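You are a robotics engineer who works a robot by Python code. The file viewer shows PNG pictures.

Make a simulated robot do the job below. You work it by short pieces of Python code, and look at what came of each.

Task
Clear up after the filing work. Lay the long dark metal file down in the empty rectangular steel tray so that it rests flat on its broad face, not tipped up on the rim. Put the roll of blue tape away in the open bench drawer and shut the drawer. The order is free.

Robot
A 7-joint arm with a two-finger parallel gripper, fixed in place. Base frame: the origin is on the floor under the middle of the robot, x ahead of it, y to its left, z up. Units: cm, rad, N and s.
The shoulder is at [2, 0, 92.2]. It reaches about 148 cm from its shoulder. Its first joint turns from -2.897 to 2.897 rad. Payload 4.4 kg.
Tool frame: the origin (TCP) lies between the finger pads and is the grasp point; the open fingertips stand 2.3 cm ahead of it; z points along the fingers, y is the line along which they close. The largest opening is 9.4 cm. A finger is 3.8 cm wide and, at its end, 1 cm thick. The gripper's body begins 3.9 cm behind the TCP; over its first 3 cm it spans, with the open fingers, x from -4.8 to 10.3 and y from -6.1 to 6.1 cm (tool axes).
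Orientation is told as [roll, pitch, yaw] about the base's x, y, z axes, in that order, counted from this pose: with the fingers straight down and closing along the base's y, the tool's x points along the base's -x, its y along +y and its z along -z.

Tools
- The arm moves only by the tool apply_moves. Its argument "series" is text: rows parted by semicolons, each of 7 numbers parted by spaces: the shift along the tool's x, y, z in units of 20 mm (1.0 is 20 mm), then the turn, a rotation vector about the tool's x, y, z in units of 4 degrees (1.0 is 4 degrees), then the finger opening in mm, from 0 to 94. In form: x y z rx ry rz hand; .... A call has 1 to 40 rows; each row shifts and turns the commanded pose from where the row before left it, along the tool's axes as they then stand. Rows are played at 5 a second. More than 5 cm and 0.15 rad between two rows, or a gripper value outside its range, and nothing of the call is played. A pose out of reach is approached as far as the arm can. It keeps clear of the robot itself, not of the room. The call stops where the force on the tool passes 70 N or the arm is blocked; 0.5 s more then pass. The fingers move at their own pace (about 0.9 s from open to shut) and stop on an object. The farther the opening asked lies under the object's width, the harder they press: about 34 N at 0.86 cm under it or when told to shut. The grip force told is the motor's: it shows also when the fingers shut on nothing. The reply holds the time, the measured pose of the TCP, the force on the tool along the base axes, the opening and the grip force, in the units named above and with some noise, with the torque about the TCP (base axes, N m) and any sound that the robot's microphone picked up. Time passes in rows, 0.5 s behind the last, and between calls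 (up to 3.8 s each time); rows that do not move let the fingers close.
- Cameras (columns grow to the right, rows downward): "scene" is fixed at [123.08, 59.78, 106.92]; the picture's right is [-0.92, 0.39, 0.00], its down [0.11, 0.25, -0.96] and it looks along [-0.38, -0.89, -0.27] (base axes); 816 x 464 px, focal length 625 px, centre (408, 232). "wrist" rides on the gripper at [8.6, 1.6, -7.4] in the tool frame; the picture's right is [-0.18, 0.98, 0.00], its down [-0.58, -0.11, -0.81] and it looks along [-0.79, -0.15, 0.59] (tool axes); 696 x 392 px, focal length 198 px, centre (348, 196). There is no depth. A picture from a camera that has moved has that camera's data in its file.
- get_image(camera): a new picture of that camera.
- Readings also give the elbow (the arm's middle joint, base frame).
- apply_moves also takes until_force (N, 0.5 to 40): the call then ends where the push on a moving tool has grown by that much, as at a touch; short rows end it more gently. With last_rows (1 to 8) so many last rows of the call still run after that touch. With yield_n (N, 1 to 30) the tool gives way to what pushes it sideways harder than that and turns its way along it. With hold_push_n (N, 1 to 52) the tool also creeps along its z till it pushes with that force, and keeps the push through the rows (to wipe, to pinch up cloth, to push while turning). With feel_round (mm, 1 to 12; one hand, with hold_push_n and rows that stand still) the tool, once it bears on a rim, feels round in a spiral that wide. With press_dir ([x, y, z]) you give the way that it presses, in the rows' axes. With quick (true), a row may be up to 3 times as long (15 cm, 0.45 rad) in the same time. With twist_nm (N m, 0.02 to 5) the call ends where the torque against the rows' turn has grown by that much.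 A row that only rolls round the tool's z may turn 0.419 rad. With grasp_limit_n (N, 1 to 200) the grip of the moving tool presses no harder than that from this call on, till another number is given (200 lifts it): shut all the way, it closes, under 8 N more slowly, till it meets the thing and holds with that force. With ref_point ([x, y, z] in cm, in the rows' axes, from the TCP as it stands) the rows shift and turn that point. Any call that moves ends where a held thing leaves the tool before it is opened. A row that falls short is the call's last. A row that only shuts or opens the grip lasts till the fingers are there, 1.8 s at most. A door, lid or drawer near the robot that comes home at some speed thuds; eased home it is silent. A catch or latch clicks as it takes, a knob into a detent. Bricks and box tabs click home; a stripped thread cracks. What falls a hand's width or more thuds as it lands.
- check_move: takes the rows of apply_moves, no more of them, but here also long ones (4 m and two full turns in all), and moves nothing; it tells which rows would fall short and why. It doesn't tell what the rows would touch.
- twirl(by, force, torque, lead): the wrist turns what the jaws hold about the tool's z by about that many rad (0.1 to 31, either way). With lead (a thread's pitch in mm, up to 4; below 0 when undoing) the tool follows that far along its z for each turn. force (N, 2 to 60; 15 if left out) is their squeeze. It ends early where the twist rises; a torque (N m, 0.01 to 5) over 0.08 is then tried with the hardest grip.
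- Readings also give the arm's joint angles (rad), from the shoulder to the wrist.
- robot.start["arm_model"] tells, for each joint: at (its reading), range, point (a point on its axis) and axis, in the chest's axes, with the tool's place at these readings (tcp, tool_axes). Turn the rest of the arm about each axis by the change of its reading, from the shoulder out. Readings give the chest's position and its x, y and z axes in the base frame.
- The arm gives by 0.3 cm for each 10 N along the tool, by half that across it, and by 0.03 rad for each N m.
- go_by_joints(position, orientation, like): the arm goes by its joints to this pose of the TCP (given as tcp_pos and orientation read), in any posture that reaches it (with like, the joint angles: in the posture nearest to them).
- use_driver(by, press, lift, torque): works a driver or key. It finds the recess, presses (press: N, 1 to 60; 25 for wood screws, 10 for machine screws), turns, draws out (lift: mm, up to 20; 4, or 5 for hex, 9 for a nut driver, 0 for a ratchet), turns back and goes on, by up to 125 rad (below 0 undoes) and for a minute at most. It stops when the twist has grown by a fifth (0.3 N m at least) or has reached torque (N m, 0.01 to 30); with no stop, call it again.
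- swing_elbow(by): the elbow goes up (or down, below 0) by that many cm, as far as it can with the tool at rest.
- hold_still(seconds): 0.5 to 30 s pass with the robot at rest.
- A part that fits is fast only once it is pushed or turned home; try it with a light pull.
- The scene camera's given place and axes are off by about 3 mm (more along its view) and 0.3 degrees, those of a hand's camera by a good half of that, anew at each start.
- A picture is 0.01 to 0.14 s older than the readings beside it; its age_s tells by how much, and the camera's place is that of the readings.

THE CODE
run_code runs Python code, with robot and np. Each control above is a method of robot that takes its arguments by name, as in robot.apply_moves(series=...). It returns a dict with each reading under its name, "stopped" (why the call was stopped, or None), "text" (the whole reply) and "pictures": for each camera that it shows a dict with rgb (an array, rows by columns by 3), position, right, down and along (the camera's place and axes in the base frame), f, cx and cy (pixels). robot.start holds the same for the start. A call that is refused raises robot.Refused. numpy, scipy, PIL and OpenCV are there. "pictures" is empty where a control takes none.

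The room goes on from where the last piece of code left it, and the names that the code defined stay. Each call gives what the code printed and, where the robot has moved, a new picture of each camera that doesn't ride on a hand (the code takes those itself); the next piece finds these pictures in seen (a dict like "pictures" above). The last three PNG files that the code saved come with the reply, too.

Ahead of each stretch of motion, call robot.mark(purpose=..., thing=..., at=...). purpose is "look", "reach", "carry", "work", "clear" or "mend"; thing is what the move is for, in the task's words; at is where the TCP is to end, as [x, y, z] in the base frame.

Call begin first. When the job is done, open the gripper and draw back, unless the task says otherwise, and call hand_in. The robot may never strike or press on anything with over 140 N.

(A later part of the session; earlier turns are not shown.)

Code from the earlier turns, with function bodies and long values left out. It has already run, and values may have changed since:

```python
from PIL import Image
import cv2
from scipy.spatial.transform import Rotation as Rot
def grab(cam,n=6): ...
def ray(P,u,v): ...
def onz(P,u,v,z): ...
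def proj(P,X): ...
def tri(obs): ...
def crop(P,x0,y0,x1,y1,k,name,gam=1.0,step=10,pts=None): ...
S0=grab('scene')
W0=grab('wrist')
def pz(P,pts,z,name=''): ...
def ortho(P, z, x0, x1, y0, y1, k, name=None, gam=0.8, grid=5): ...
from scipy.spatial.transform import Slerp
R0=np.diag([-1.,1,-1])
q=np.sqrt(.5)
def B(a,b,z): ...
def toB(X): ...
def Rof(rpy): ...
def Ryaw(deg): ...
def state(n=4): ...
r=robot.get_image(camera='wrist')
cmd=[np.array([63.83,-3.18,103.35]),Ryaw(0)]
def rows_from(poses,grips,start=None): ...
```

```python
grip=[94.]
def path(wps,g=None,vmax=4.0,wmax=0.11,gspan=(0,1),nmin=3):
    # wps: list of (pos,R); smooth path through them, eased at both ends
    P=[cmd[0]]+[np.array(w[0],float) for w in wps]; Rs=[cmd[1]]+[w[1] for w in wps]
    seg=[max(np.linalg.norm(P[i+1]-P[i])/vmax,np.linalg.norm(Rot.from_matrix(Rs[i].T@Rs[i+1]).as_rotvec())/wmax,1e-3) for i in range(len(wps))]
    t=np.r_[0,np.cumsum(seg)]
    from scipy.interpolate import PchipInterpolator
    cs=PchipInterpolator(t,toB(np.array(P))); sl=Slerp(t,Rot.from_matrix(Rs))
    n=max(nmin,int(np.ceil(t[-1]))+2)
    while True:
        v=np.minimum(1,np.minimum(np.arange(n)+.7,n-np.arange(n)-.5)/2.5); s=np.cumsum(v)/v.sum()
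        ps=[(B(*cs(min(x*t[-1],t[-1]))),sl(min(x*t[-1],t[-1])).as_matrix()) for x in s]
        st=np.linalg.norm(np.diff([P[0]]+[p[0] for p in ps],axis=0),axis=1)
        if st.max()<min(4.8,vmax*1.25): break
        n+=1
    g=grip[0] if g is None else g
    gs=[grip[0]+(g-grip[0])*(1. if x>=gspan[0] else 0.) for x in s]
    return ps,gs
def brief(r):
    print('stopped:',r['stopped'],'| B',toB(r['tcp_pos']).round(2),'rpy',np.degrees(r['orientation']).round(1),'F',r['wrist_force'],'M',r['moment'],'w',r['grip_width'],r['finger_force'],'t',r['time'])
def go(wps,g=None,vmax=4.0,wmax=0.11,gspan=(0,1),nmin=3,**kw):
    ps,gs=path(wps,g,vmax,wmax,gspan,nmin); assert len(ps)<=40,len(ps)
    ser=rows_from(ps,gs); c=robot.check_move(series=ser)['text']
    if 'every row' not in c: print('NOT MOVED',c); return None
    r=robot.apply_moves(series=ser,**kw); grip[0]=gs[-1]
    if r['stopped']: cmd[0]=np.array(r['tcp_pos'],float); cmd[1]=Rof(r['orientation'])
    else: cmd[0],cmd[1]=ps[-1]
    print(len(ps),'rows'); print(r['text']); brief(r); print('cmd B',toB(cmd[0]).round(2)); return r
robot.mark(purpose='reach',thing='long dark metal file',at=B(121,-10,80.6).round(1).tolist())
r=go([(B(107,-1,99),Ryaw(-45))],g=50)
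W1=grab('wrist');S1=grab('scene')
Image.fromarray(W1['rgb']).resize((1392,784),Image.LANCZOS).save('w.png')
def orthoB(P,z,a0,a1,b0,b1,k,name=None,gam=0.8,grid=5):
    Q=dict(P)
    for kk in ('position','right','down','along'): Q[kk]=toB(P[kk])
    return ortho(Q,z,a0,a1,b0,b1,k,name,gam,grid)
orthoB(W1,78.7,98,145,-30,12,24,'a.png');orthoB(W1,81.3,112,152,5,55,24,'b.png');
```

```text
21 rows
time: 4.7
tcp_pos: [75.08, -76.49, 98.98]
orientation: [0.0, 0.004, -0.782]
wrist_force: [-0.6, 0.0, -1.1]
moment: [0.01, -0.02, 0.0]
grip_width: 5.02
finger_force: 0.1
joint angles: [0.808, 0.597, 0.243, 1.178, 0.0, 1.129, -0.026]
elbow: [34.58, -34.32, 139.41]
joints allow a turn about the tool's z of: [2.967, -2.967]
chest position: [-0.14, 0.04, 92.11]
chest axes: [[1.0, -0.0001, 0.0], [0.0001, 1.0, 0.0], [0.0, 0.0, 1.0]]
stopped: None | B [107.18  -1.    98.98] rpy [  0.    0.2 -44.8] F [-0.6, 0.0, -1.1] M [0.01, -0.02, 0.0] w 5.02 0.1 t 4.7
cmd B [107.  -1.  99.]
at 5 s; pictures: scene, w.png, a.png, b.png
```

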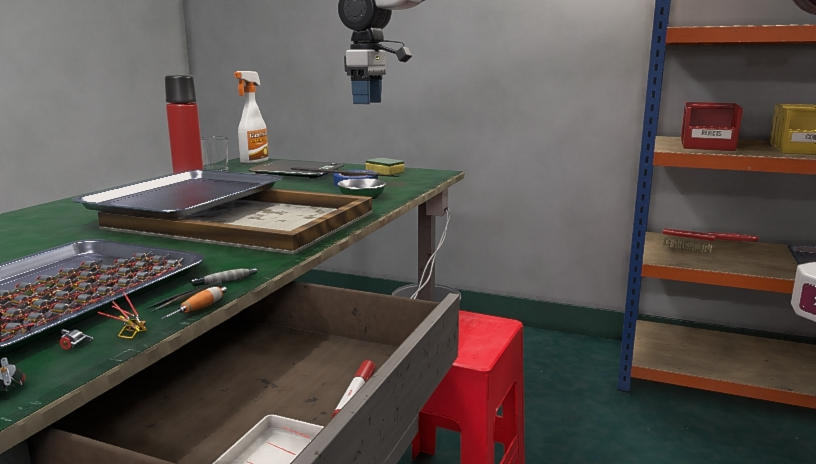

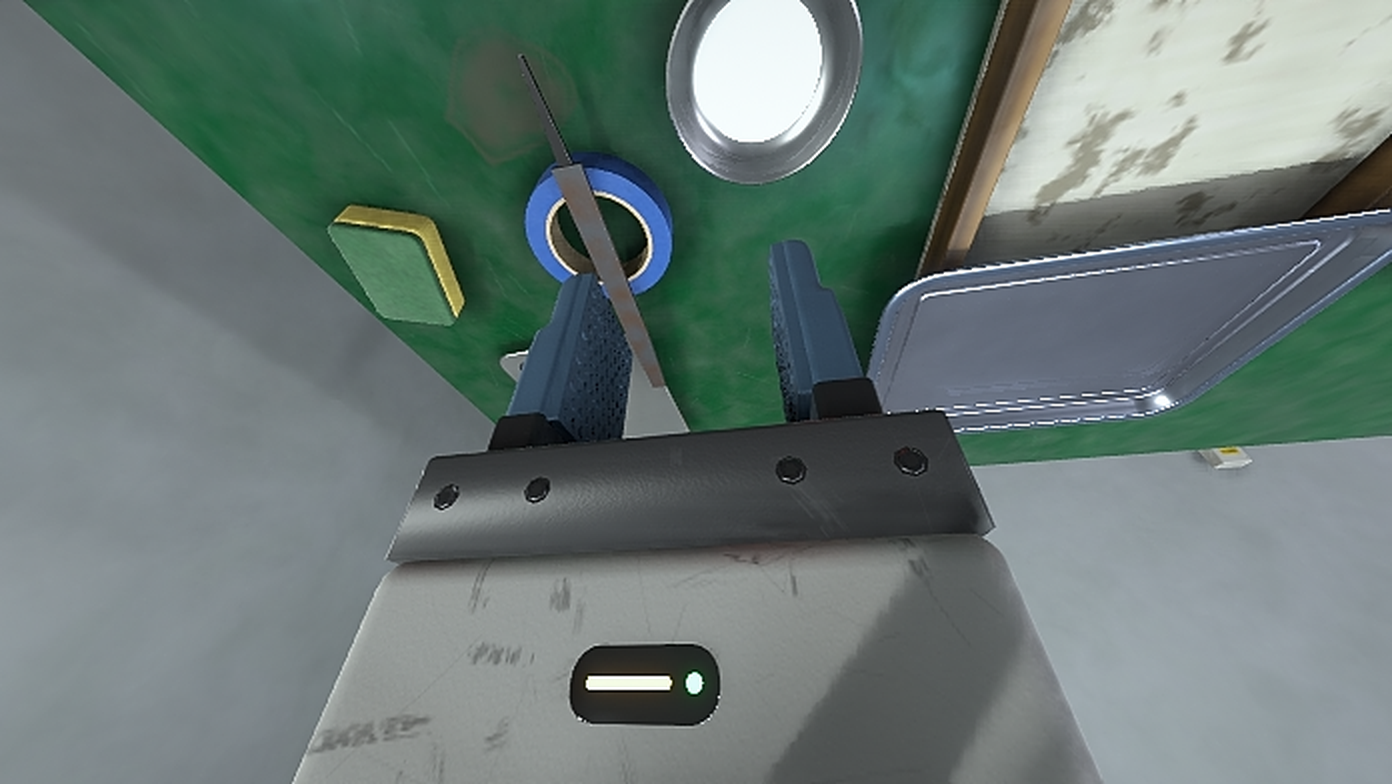

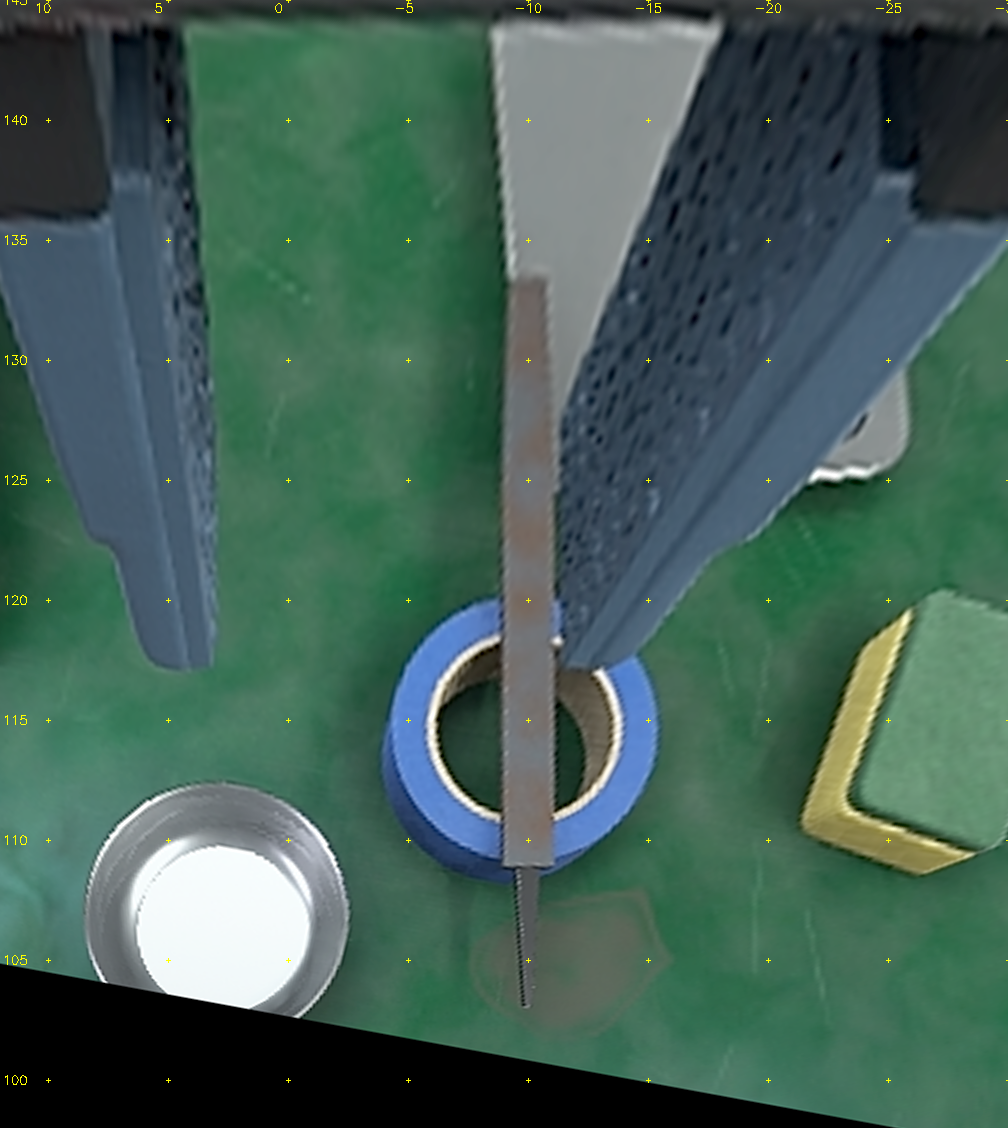

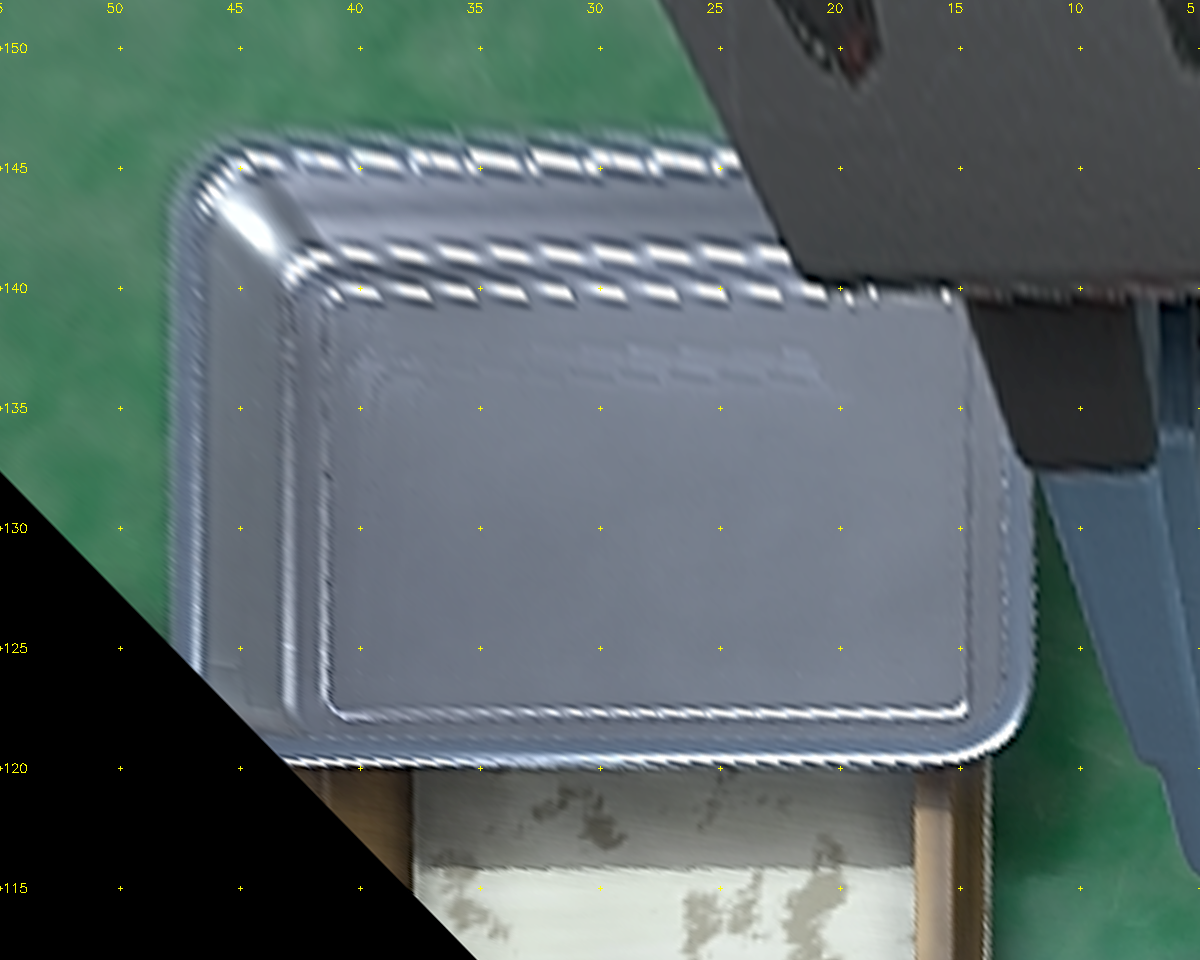

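```python
crop(W1,240,15,360,205,6,'a.png',0.8)
orthoB(W1,79.4,115,152,8,55,26,'b.png',grid=2)
crop(W1,420,90,696,230,6,'c.png',1.0)
```

```text
at 5 s; pictures: a.png, b.png, c.png
```

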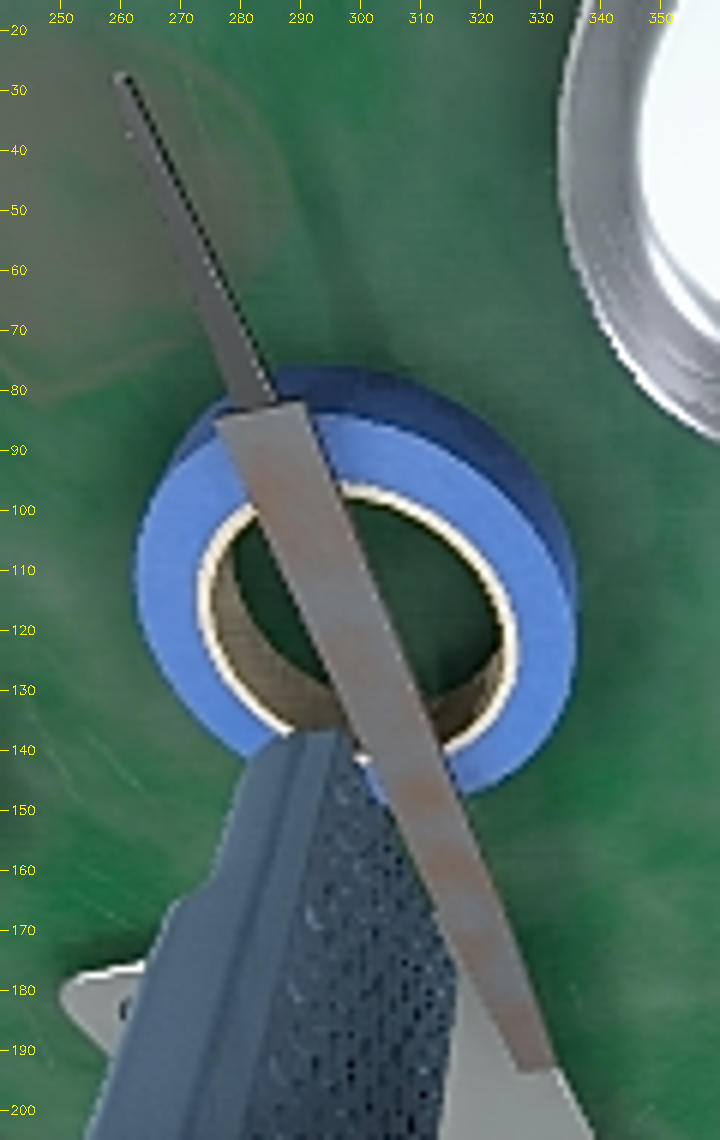

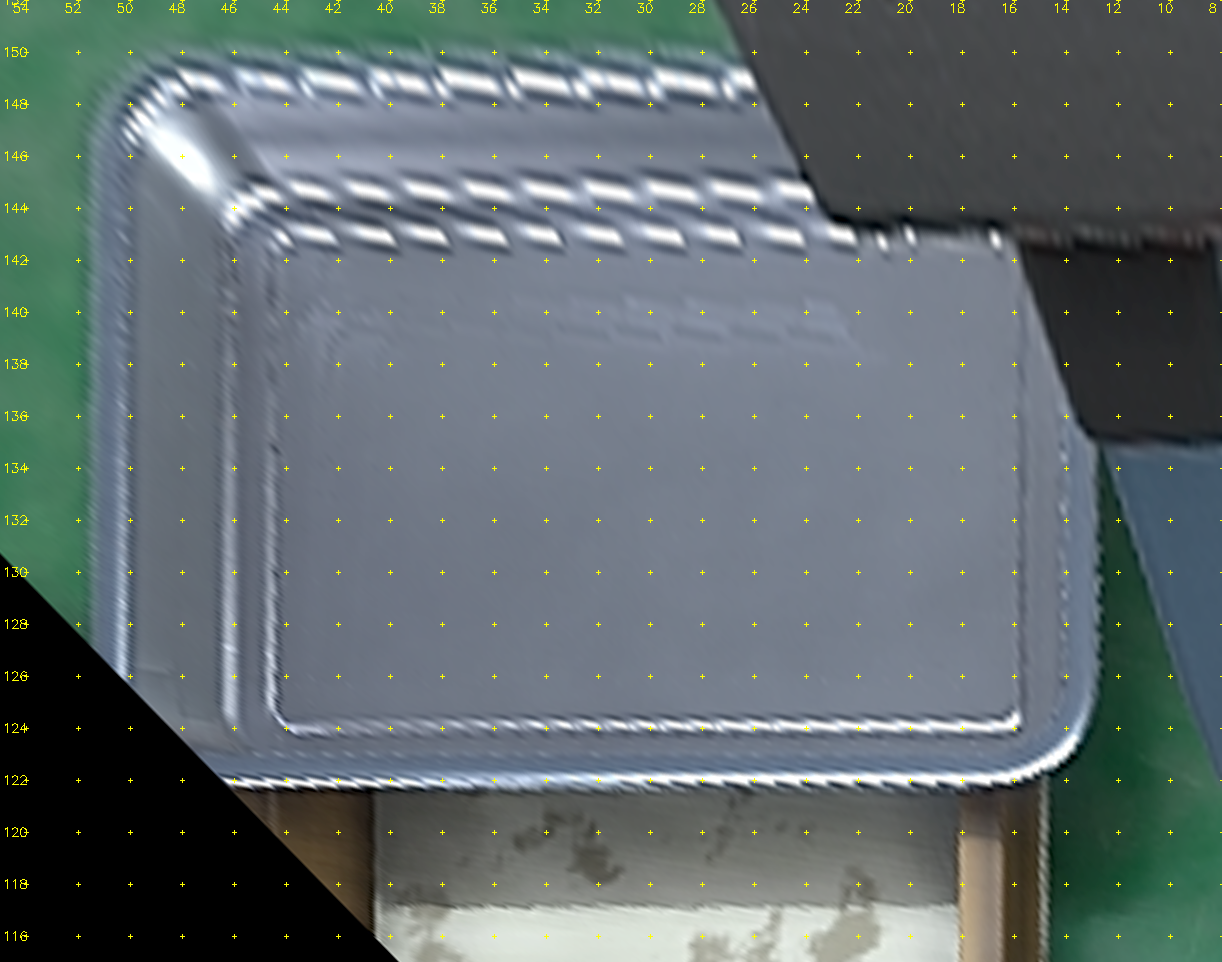

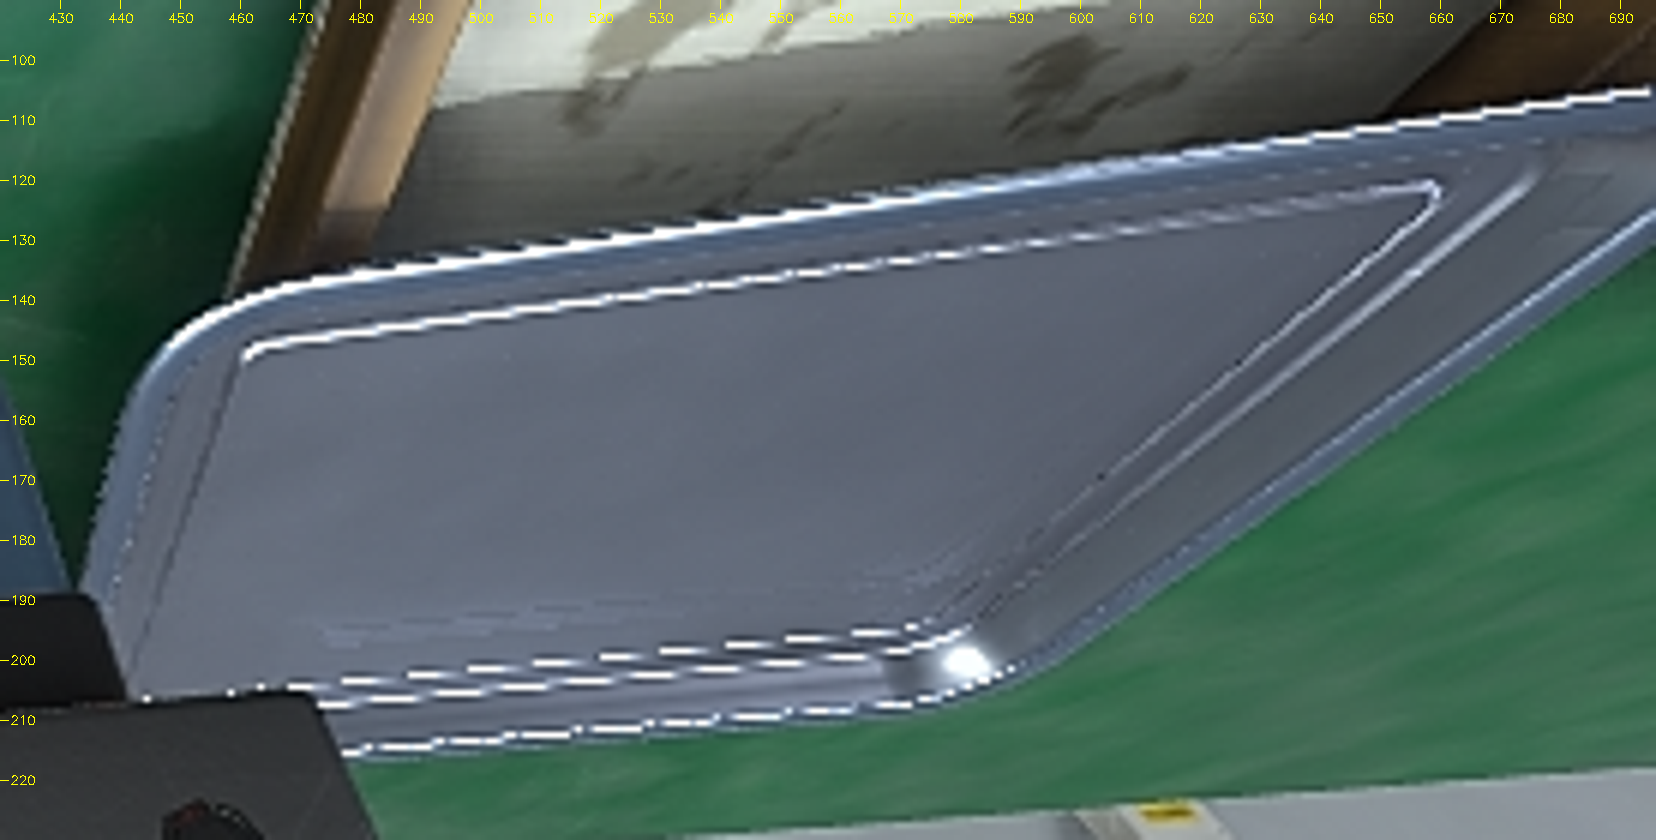

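```python
def triB(obs):
    X,e=tri(obs); return toB(X).round(2),e
print('tip',triB([(S0,291.3,168.3),(W0,40,208),(W1,329.3,193.3)]))
print('tang',triB([(S0,399,176),(W1,260.3,27)]))
print('shoulder',triB([(S0,377,173.8),(W1,283.3,83.5)]))
r=go([(B(121.8,-10,86),Ryaw(-45))],g=42)
W2=grab('wrist');S2=grab('scene')
crop(W2,180,0,540,250,4,'a.png',0.8,step=20)
orthoB(W2,78.7,112,140,-24,4,36,'b.png',grid=1)
crop(S2,260,120,420,200,10,'c.png',0.7)
```

```text
tip (array([133.57, -10.06,  78.64]), [[0.4, 0.7], [-0.7, 0.2], [0.4, 0.4]])
tang (array([102.94,  -9.8 ,  78.94]), [[-0.1, 0.0], [-0.1, -0.1]])
shoulder (array([108.81,  -9.83,  79.08]), [[0.1, 0.0], [0.1, 0.2]])
8 rows
time: 6.8
tcp_pos: [79.15, -93.07, 86.11]
orientation: [0.004, -0.003, -0.783]
wrist_force: [-0.5, -0.3, -0.1]
moment: [-0.01, 0.0, -0.01]
grip_width: 4.2
finger_force: 0.1
joint angles: [0.88, 0.977, 0.154, 0.799, 0.005, 1.21, -0.099]
elbow: [40.72, -46.64, 121.16]
joints allow a turn about the tool's z of: [2.967, -2.793]
chest position: [-0.14, 0.04, 92.11]
chest axes: [[1.0, -0.0001, 0.0], [0.0001, 1.0, 0.0], [0.0, 0.0, 1.0]]
stopped: None | B [121.78  -9.84  86.11] rpy [  0.2  -0.2 -44.9] F [-0.5, -0.3, -0.1] M [-0.01, 0.0, -0.01] w 4.2 0.1 t 6.8
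cmd B [121.8 -10.   86. ]
at 7 s; pictures: scene, a.png, b.png, c.png
```

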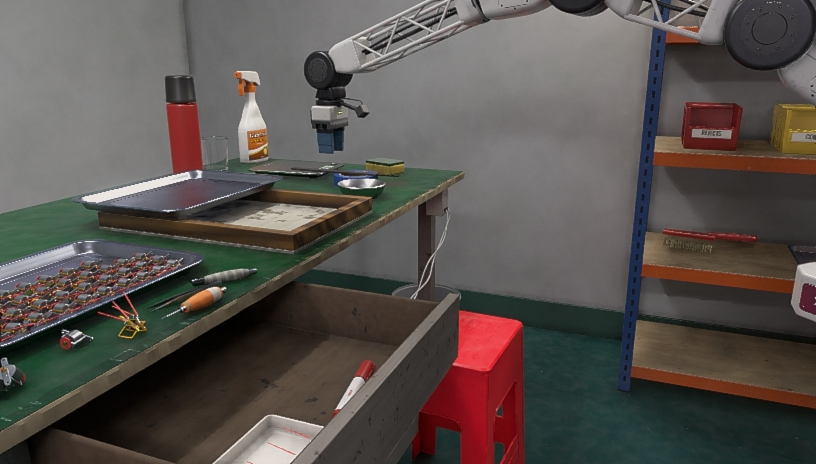

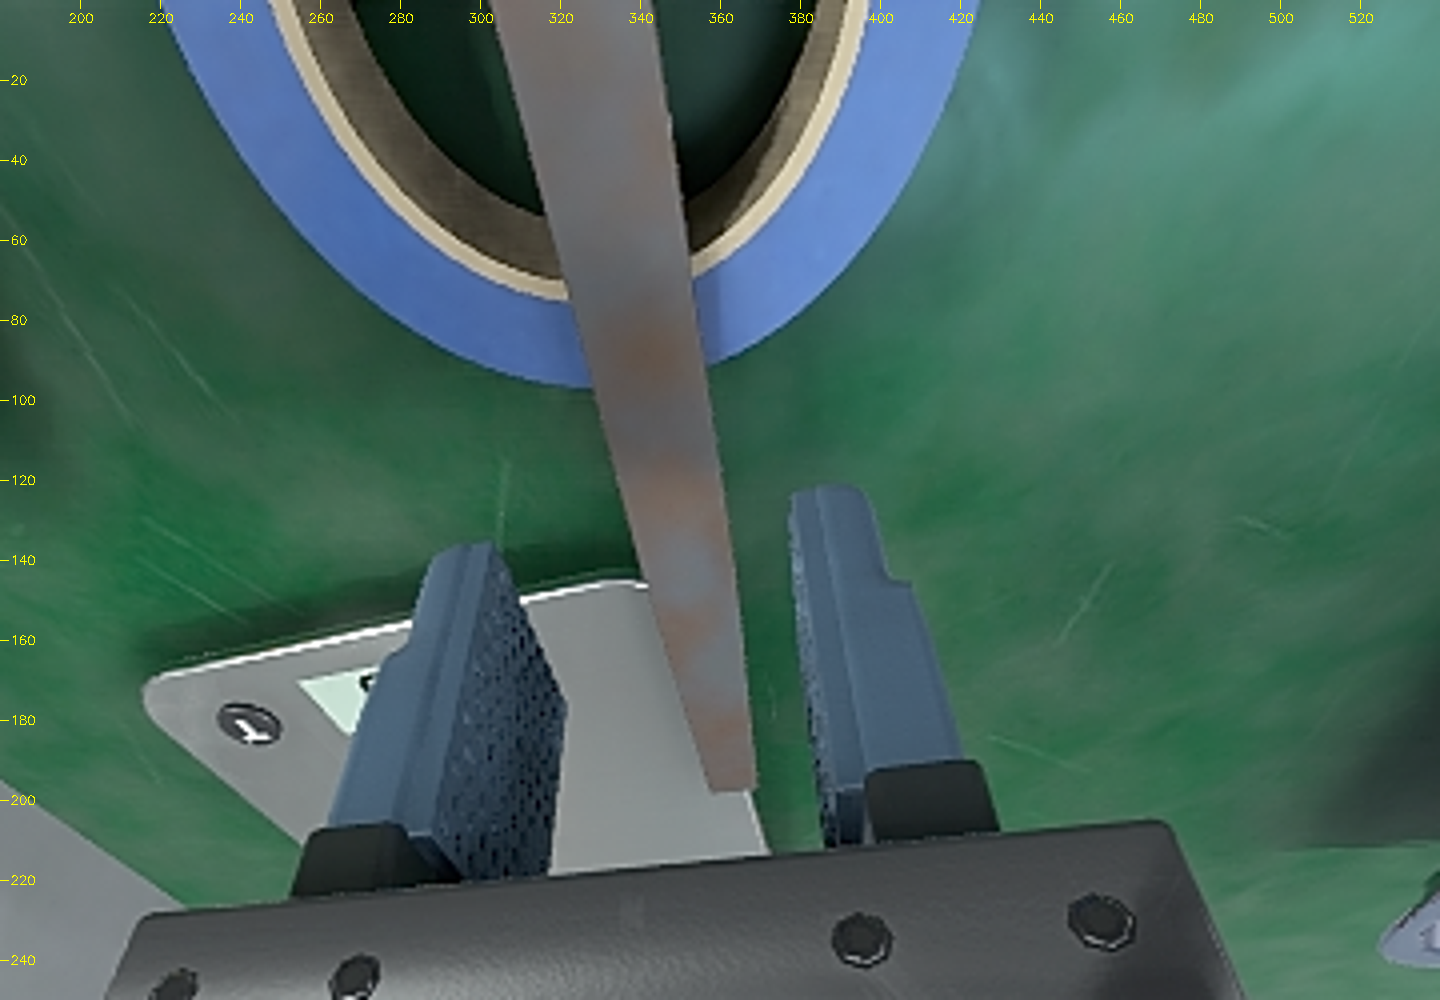

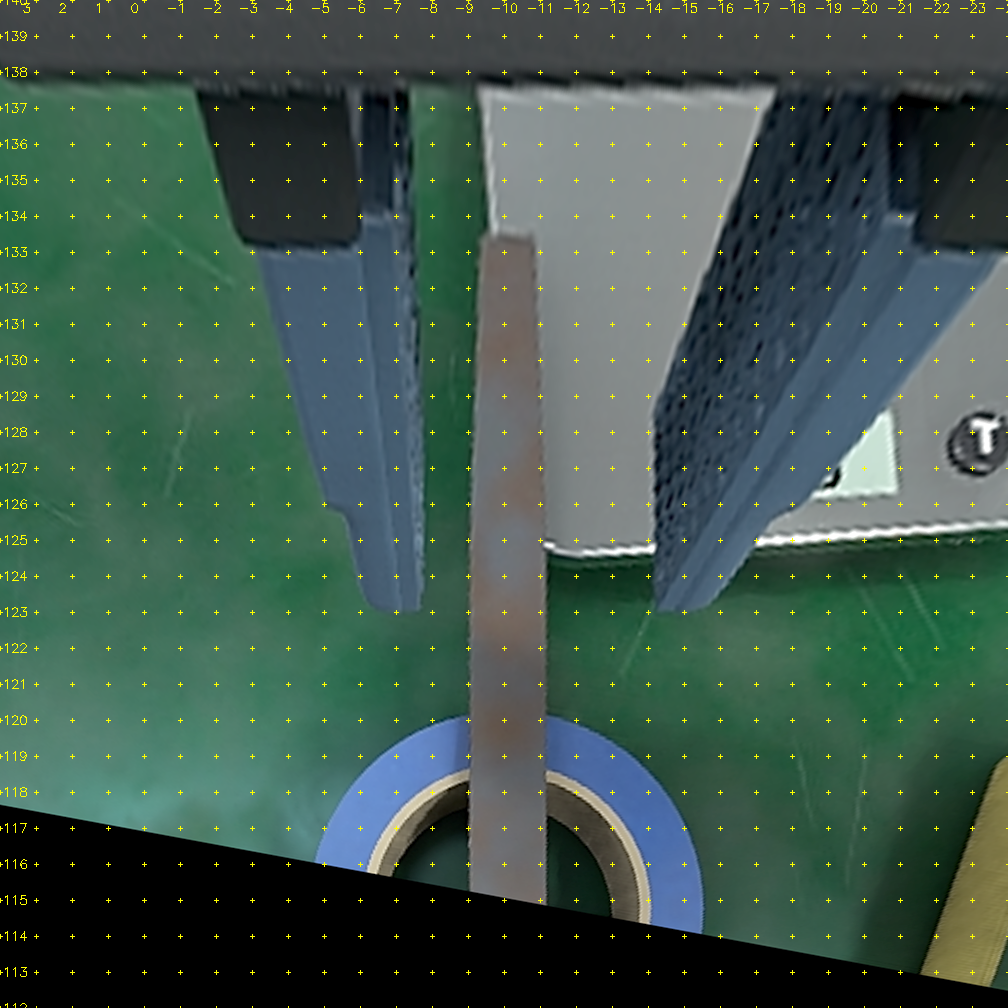

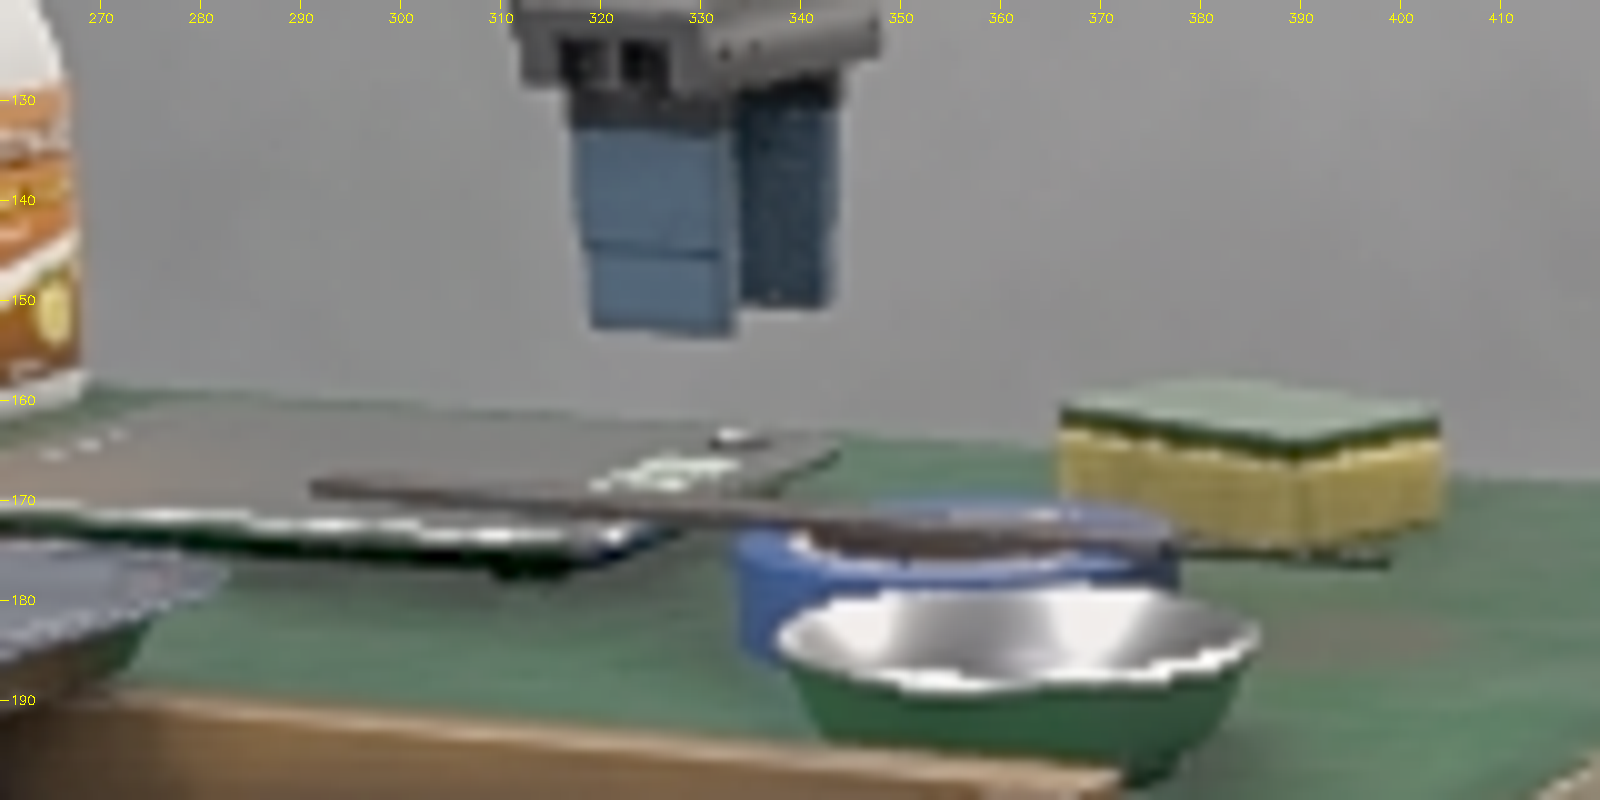

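```python
p=np.array(r['tcp_pos']);R=Rof(r['orientation'])
for x in (-1.9,1.9):
    for y in (3.1,2.1,-2.1,-3.1):
        X=p+R@[x,y,2.3]; print(x,y,proj(S2,X).round(1),proj(W2,X).round(1))
print('tip',triB([(W1,329.3,193.3),(W2,363.2,198),(W0,40,208)]))
from scipy.optimize import least_squares
from scipy.ndimage import map_coordinates
def ring_pts(P,c,z,r0,r1,angs,fn):
    out=[]
    img=fn(P['rgb'].astype(float))
    for t in np.radians(angs):
        rr=np.linspace(r0,r1,80); X=np.array([B(c[0]+k*np.cos(t),c[1]+k*np.sin(t),z) for k in rr]); uv=proj(P,X)
        if uv.min()<2 or uv[:,0].max()>img.shape[1]-2: continue
        v=map_coordinates(img,[uv[:,1]-.5,uv[:,0]-.5],order=1); m=(v[:8].mean()+v[-8:].mean())/2
        if abs(v[:8].mean()-v[-8:].mean())<40: continue
        i=np.argmin(abs(v-m)); out.append(uv[i])
    return out
blue=lambda im: im[...,2]-im[...,1]*0.5-im[...,0]*0.5
e1=ring_pts(W1,(114.7,-9.9),78.7,5.1,5.9,list(range(20,60,5))+list(range(-100,-55,5)),blue)
e2=ring_pts(W2,(114.7,-10.1),78.7,5.1,5.9,list(range(20,80,5))+list(range(-90,-18,5)),blue)
i1=ring_pts(W1,(114.7,-9.9),78.7,3.9,4.6,list(range(25,155,5))+list(range(-155,-60,5)),blue)
i2=ring_pts(W2,(114.7,-10.1),78.7,3.88,4.6,list(range(25,80,5))+list(range(-90,-22,5)),blue)
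def res(x):
    o=[]
    for P,e,rr in ((W1,e1,x[3]),(W2,e2,x[3]),(W1,i1,x[4]),(W2,i2,x[4])):
        for u,v in e: o.append(np.linalg.norm(toB(onz(P,u,v,x[2]))[:2]-x[:2])-rr)
    return o
f=least_squares(res,[114.7,-10,78.5,5.5,4.1]);print(f.x.round(2),np.std(f.fun),len(e1),len(e2),len(i1),len(i2))
for z in (78.2,78.4,78.6,78.8,79.0): print(z,proj(S2,B(122.3,-9,z)).round(1),proj(S2,B(122.3,-11.1,z)).round(1),proj(S2,B(131,-9.2,z)).round(1),proj(S2,B(131,-11,z)).round(1))
print(S2['rgb'][165:175,298:302].mean(1).round()); print(S2['rgb'][167:176,329:332].mean(1).round())
```

```text
-1.9 3.1 [317.5 153.1] [398.7 172.2]
-1.9 2.1 [319.5 152.6] [384.3 174. ]
-1.9 -2.1 [327.6 150.4] [327.  181.1]
-1.9 -3.1 [329.5 149.9] [314.1 182.7]
1.9 3.1 [331. 154.] [400.  125.4]
1.9 2.1 [332.9 153.5] [381.7 128.3]
1.9 -2.1 [340.8 151.3] [309.7 139.7]
1.9 -3.1 [342.6 150.8] [293.7 142.2]
tip (array([133.8 , -10.18,  78.42]), [[0.2, 0.3], [-0.0, -0.3], [-0.2, -0.2]])
[114.89 -10.07  78.24   5.63   4.16] 0.049753662694929916 17 26 45 24
78.2 [327.6 174.2] [331.6 172.9] [298.5 171.9] [302.1 170.7]
78.4 [327.6 173.5] [331.6 172.1] [298.4 171.1] [302.1 170. ]
78.6 [327.6 172.7] [331.5 171.3] [298.4 170.3] [302.  169.2]
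78.8 [327.5 171.9] [331.5 170.6] [298.4 169.6] [302.  168.5]
79.0 [327.5 171.1] [331.5 169.8] [298.3 168.8] [302.  167.7]
[[ 99.  98.  97.]
 [101. 100.  98.]
 [ 94.  89.  87.]
 [ 84.  78.  76.]
 [ 45.  41.  39.]
 [ 70.  68.  67.]
 [ 94.  94.  92.]
 [166. 169. 166.]
 [ 86.  92.  86.]
 [ 32.  40.  34.]]
[[142. 148. 138.]
 [ 96.  96.  90.]
 [ 87.  83.  79.]
 [ 89.  83.  81.]
 [ 51.  48.  46.]
 [ 37.  38.  36.]
 [ 55.  59.  56.]
 [ 50.  56.  52.]
 [ 46.  54.  49.]]
at 7 s; pictures: none, as the robot has not moved
```

```python
robot.mark(purpose='reach',thing='long dark metal file',at=B(122.4,-9.95,80.5).round(1).tolist())
r=go([(B(122.4,-9.95,80.5),Ryaw(-45))],g=42,vmax=1.5)
W3=grab('wrist');S3=grab('scene')
crop(W3,180,0,540,250,4,'a.png',0.8,step=20)
crop(S3,260,120,420,200,10,'c.png',0.7)
```

```text
6 rows
time: 8.5
tcp_pos: [79.53, -93.61, 80.41]
orientation: [0.004, -0.004, -0.783]
wrist_force: [0.7, 0.2, 0.5]
moment: [0.03, 0.01, 0.0]
grip_width: 4.2
finger_force: 0.0
joint angles: [0.88, 1.025, 0.166, 0.778, 0.005, 1.171, -0.099]
elbow: [41.31, -47.76, 117.76]
joints allow a turn about the tool's z of: [2.967, -2.793]
chest position: [-0.14, 0.04, 92.11]
chest axes: [[1.0, 0.0, 0.0], [0.0, 1.0, 0.0], [0.0, 0.0, 1.0]]
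stopped: None | B [122.43  -9.96  80.41] rpy [  0.2  -0.2 -44.9] F [0.7, 0.2, 0.5] M [0.03, 0.01, 0.0] w 4.2 0.0 t 8.5
cmd B [122.4   -9.95  80.5 ]
at 9 s; pictures: scene, a.png, c.png
```

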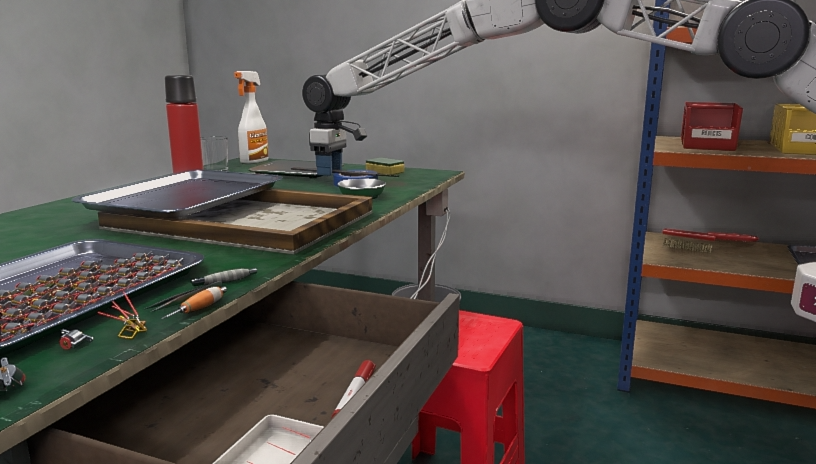

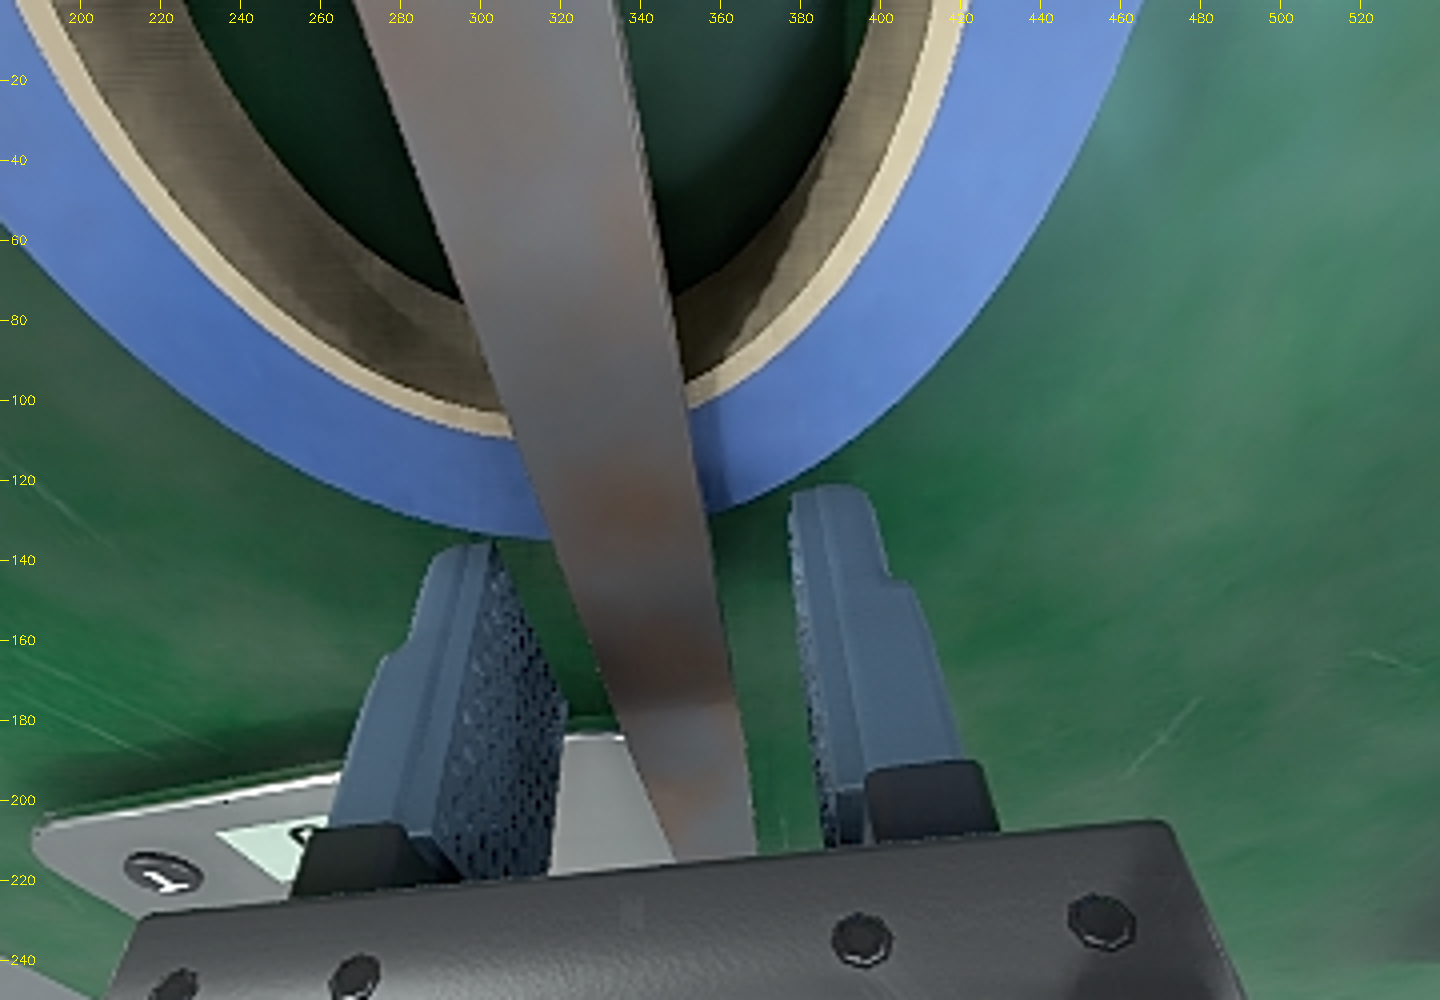

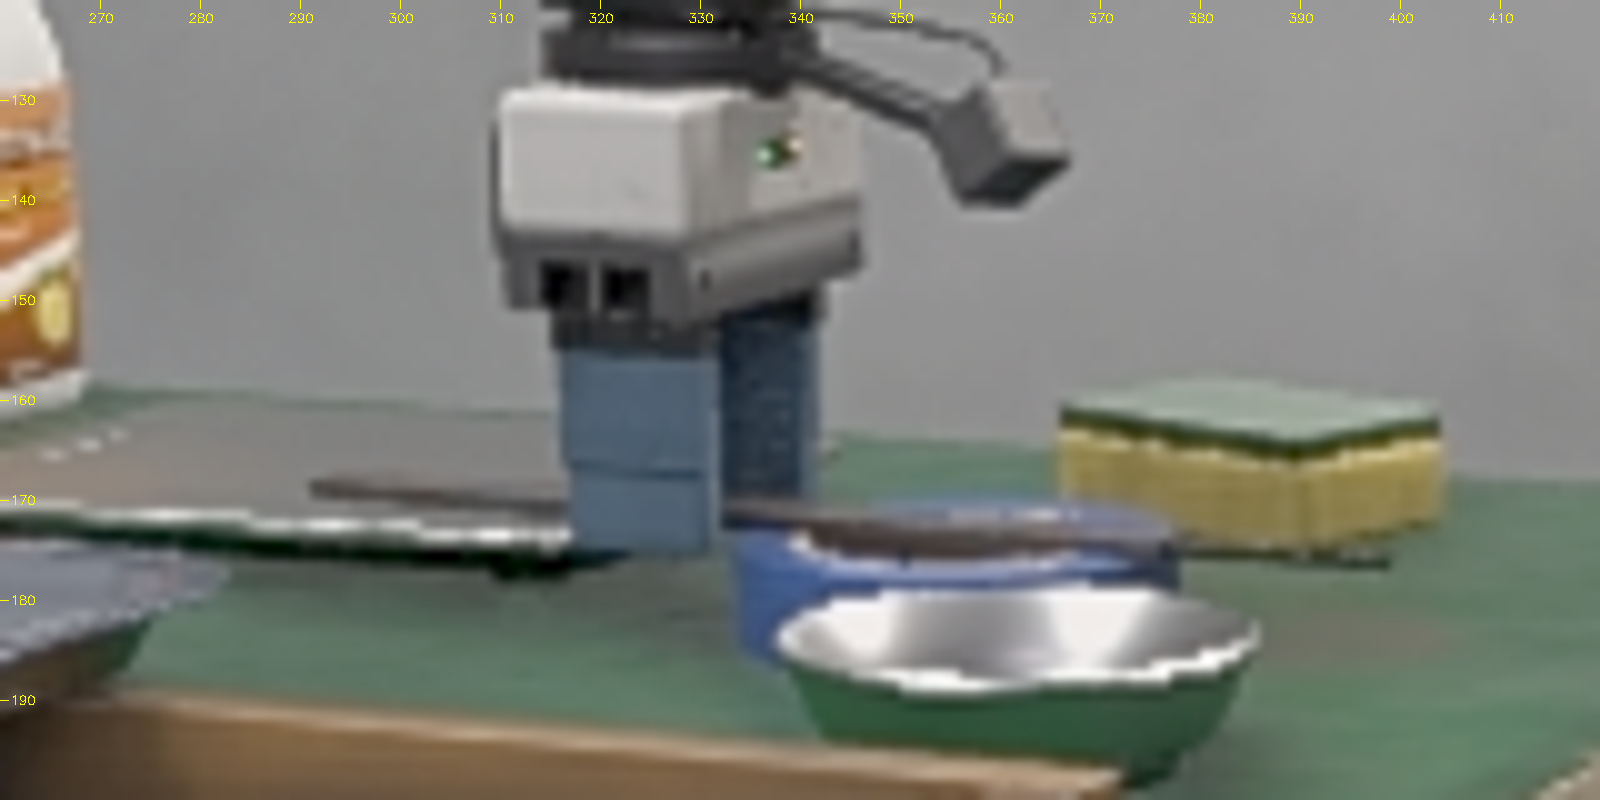

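```python
r=go([(B(122.6,-9.95,80.5),Ryaw(-45))],g=0,nmin=5)
W4=grab('wrist');S4=grab('scene')
crop(W4,180,0,540,250,4,'a.png',0.8,step=20)
crop(S4,260,120,420,200,10,'c.png',0.7)
# placing options: file tip 11.0 ahead of TCP (tool -x), tang end 19.6 behind
for th in (15,20,22,25,28):
  for a,b in [(128.5,27),(129,27),(129.3,26.7),(129.6,26.5),(130,26.5)]:
    yaw=-135-th; d=toB(-Ryaw(yaw)[:,0])[:2]
    ps=[(B(122.6,-9.95,86),Ryaw(-45)),(B(124,10,88),Ryaw(-100)),(B(a,b,86),Ryaw(yaw)),(B(a,b,81.6),Ryaw(yaw))]
    print(th,a,b,'tip',(np.array([a,b])+11*d).round(1),'tang',(np.array([a,b])-19.6*d).round(1),robot.check_move(series=rows_from(ps,[0]*4))['text'][:90])
```

```text
5 rows
time: 10.5
tcp_pos: [79.65, -93.65, 80.52]
orientation: [0.004, -0.004, -0.783]
wrist_force: [-0.3, -0.3, 0.1]
moment: [-0.04, -0.03, 0.01]
grip_width: 2.03
finger_force: 34.3
joint angles: [0.88, 1.026, 0.164, 0.775, 0.005, 1.171, -0.099]
elbow: [41.59, -47.83, 117.62]
joints allow a turn about the tool's z of: [2.967, -2.793]
chest position: [-0.14, 0.04, 92.11]
chest axes: [[1.0, 0.0, 0.0], [0.0, 1.0, 0.0], [0.0, 0.0, 1.0]]
stopped: None | B [122.54  -9.9   80.52] rpy [  0.2  -0.2 -44.9] F [-0.3, -0.3, 0.1] M [-0.04, -0.03, 0.01] w 2.03 34.3 t 10.5
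cmd B [122.6   -9.95  80.5 ]
15 128.5 27 tip [125.7  16.4] tang [133.6  45.9] every row is in reach
15 129 27 tip [126.2  16.4] tang [134.1  45.9] every row is in reach
15 129.3 26.7 tip [126.5  16.1] tang [134.4  45.6] would fall short: row 3 (row 3: the arm is stretched; short by 0.5 cm and 0.017 rad; anoth
15 129.6 26.5 tip [126.8  15.9] tang [134.7  45.4] would fall short: row 3, 4 (row 3: the arm is stretched; short by 0.9 cm and 0.035 rad; no
15 130 26.5 tip [127.2  15.9] tang [135.1  45.4] would fall short: row 3, 4 (row 3: the arm is stretched; short by 1.7 cm and 0.087 rad; no
20 128.5 27 tip [124.7  16.7] tang [135.2  45.4] every row is in reach
20 129 27 tip [125.2  16.7] tang [135.7  45.4] every row is in reach
20 129.3 26.7 tip [125.5  16.4] tang [136.   45.1] would fall short: row 3 (row 3: the arm is stretched; short by 0.7 cm and 0.035 rad; anoth
20 129.6 26.5 tip [125.8  16.2] tang [136.3  44.9] would fall short: row 3, 4 (row 3: the arm is stretched; short by 1.0 cm and 0.052 rad; no
20 130 26.5 tip [126.2  16.2] tang [136.7  44.9] would fall short: row 3, 4 (row 3: the arm is stretched; short by 1.8 cm and 0.087 rad; no
22 128.5 27 tip [124.4  16.8] tang [135.8  45.2] every row is in reach
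22 129 27 tip [124.9  16.8] tang [136.3  45.2] every row is in reach
22 129.3 26.7 tip [125.2  16.5] tang [136.6  44.9] would fall short: row 3 (row 3: the arm is stretched; short by 0.7 cm and 0.035 rad; anoth
22 129.6 26.5 tip [125.5  16.3] tang [136.9  44.7] would fall short: row 3, 4 (row 3: the arm is stretched; short by 1.0 cm and 0.052 rad; no
22 130 26.5 tip [125.9  16.3] tang [137.3  44.7] would fall short: row 3, 4 (row 3: the arm is stretched; short by 1.8 cm and 0.087 rad; no
25 128.5 27 tip [123.9  17. ] tang [136.8  44.8] every row is in reach
25 129 27 tip [124.4  17. ] tang [137.3  44.8] every row is in reach
25 129.3 26.7 tip [124.7  16.7] tang [137.6  44.5] would fall short: row 3 (row 3: the arm is stretched; short by 0.7 cm and 0.035 rad; anoth
25 129.6 26.5 tip [125.   16.5] tang [137.9  44.3] would fall short: row 3, 4 (row 3: the arm is stretched; short by 1.2 cm and 0.07 rad; no 
25 130 26.5 tip [125.4  16.5] tang [138.3  44.3] would fall short: row 3, 4 (row 3: the arm is stretched; short by 1.8 cm and 0.105 rad; no
28 128.5 27 tip [123.3  17.3] tang [137.7  44.3] every row is in reach
28 129 27 tip [123.8  17.3] tang [138.2  44.3] every row is in reach
28 129.3 26.7 tip [124.1  17. ] tang [138.5  44. ] would fall short: row 3 (row 3: the arm is stretched; short by 0.8 cm and 0.052 rad; anoth
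28 129.6 26.5 tip [124.4  16.8] tang [138.8  43.8] would fall short: row 3, 4 (row 3: the arm is stretched; short by 1.1 cm and 0.07 rad; no 
28 130 26.5 tip [124.8  16.8] tang [139.2  43.8] would fall short: row 3, 4 (row 3: the arm is stretched; short by 1.9 cm and 0.122 rad; no
at 10 s; pictures: scene, a.png, c.png
```

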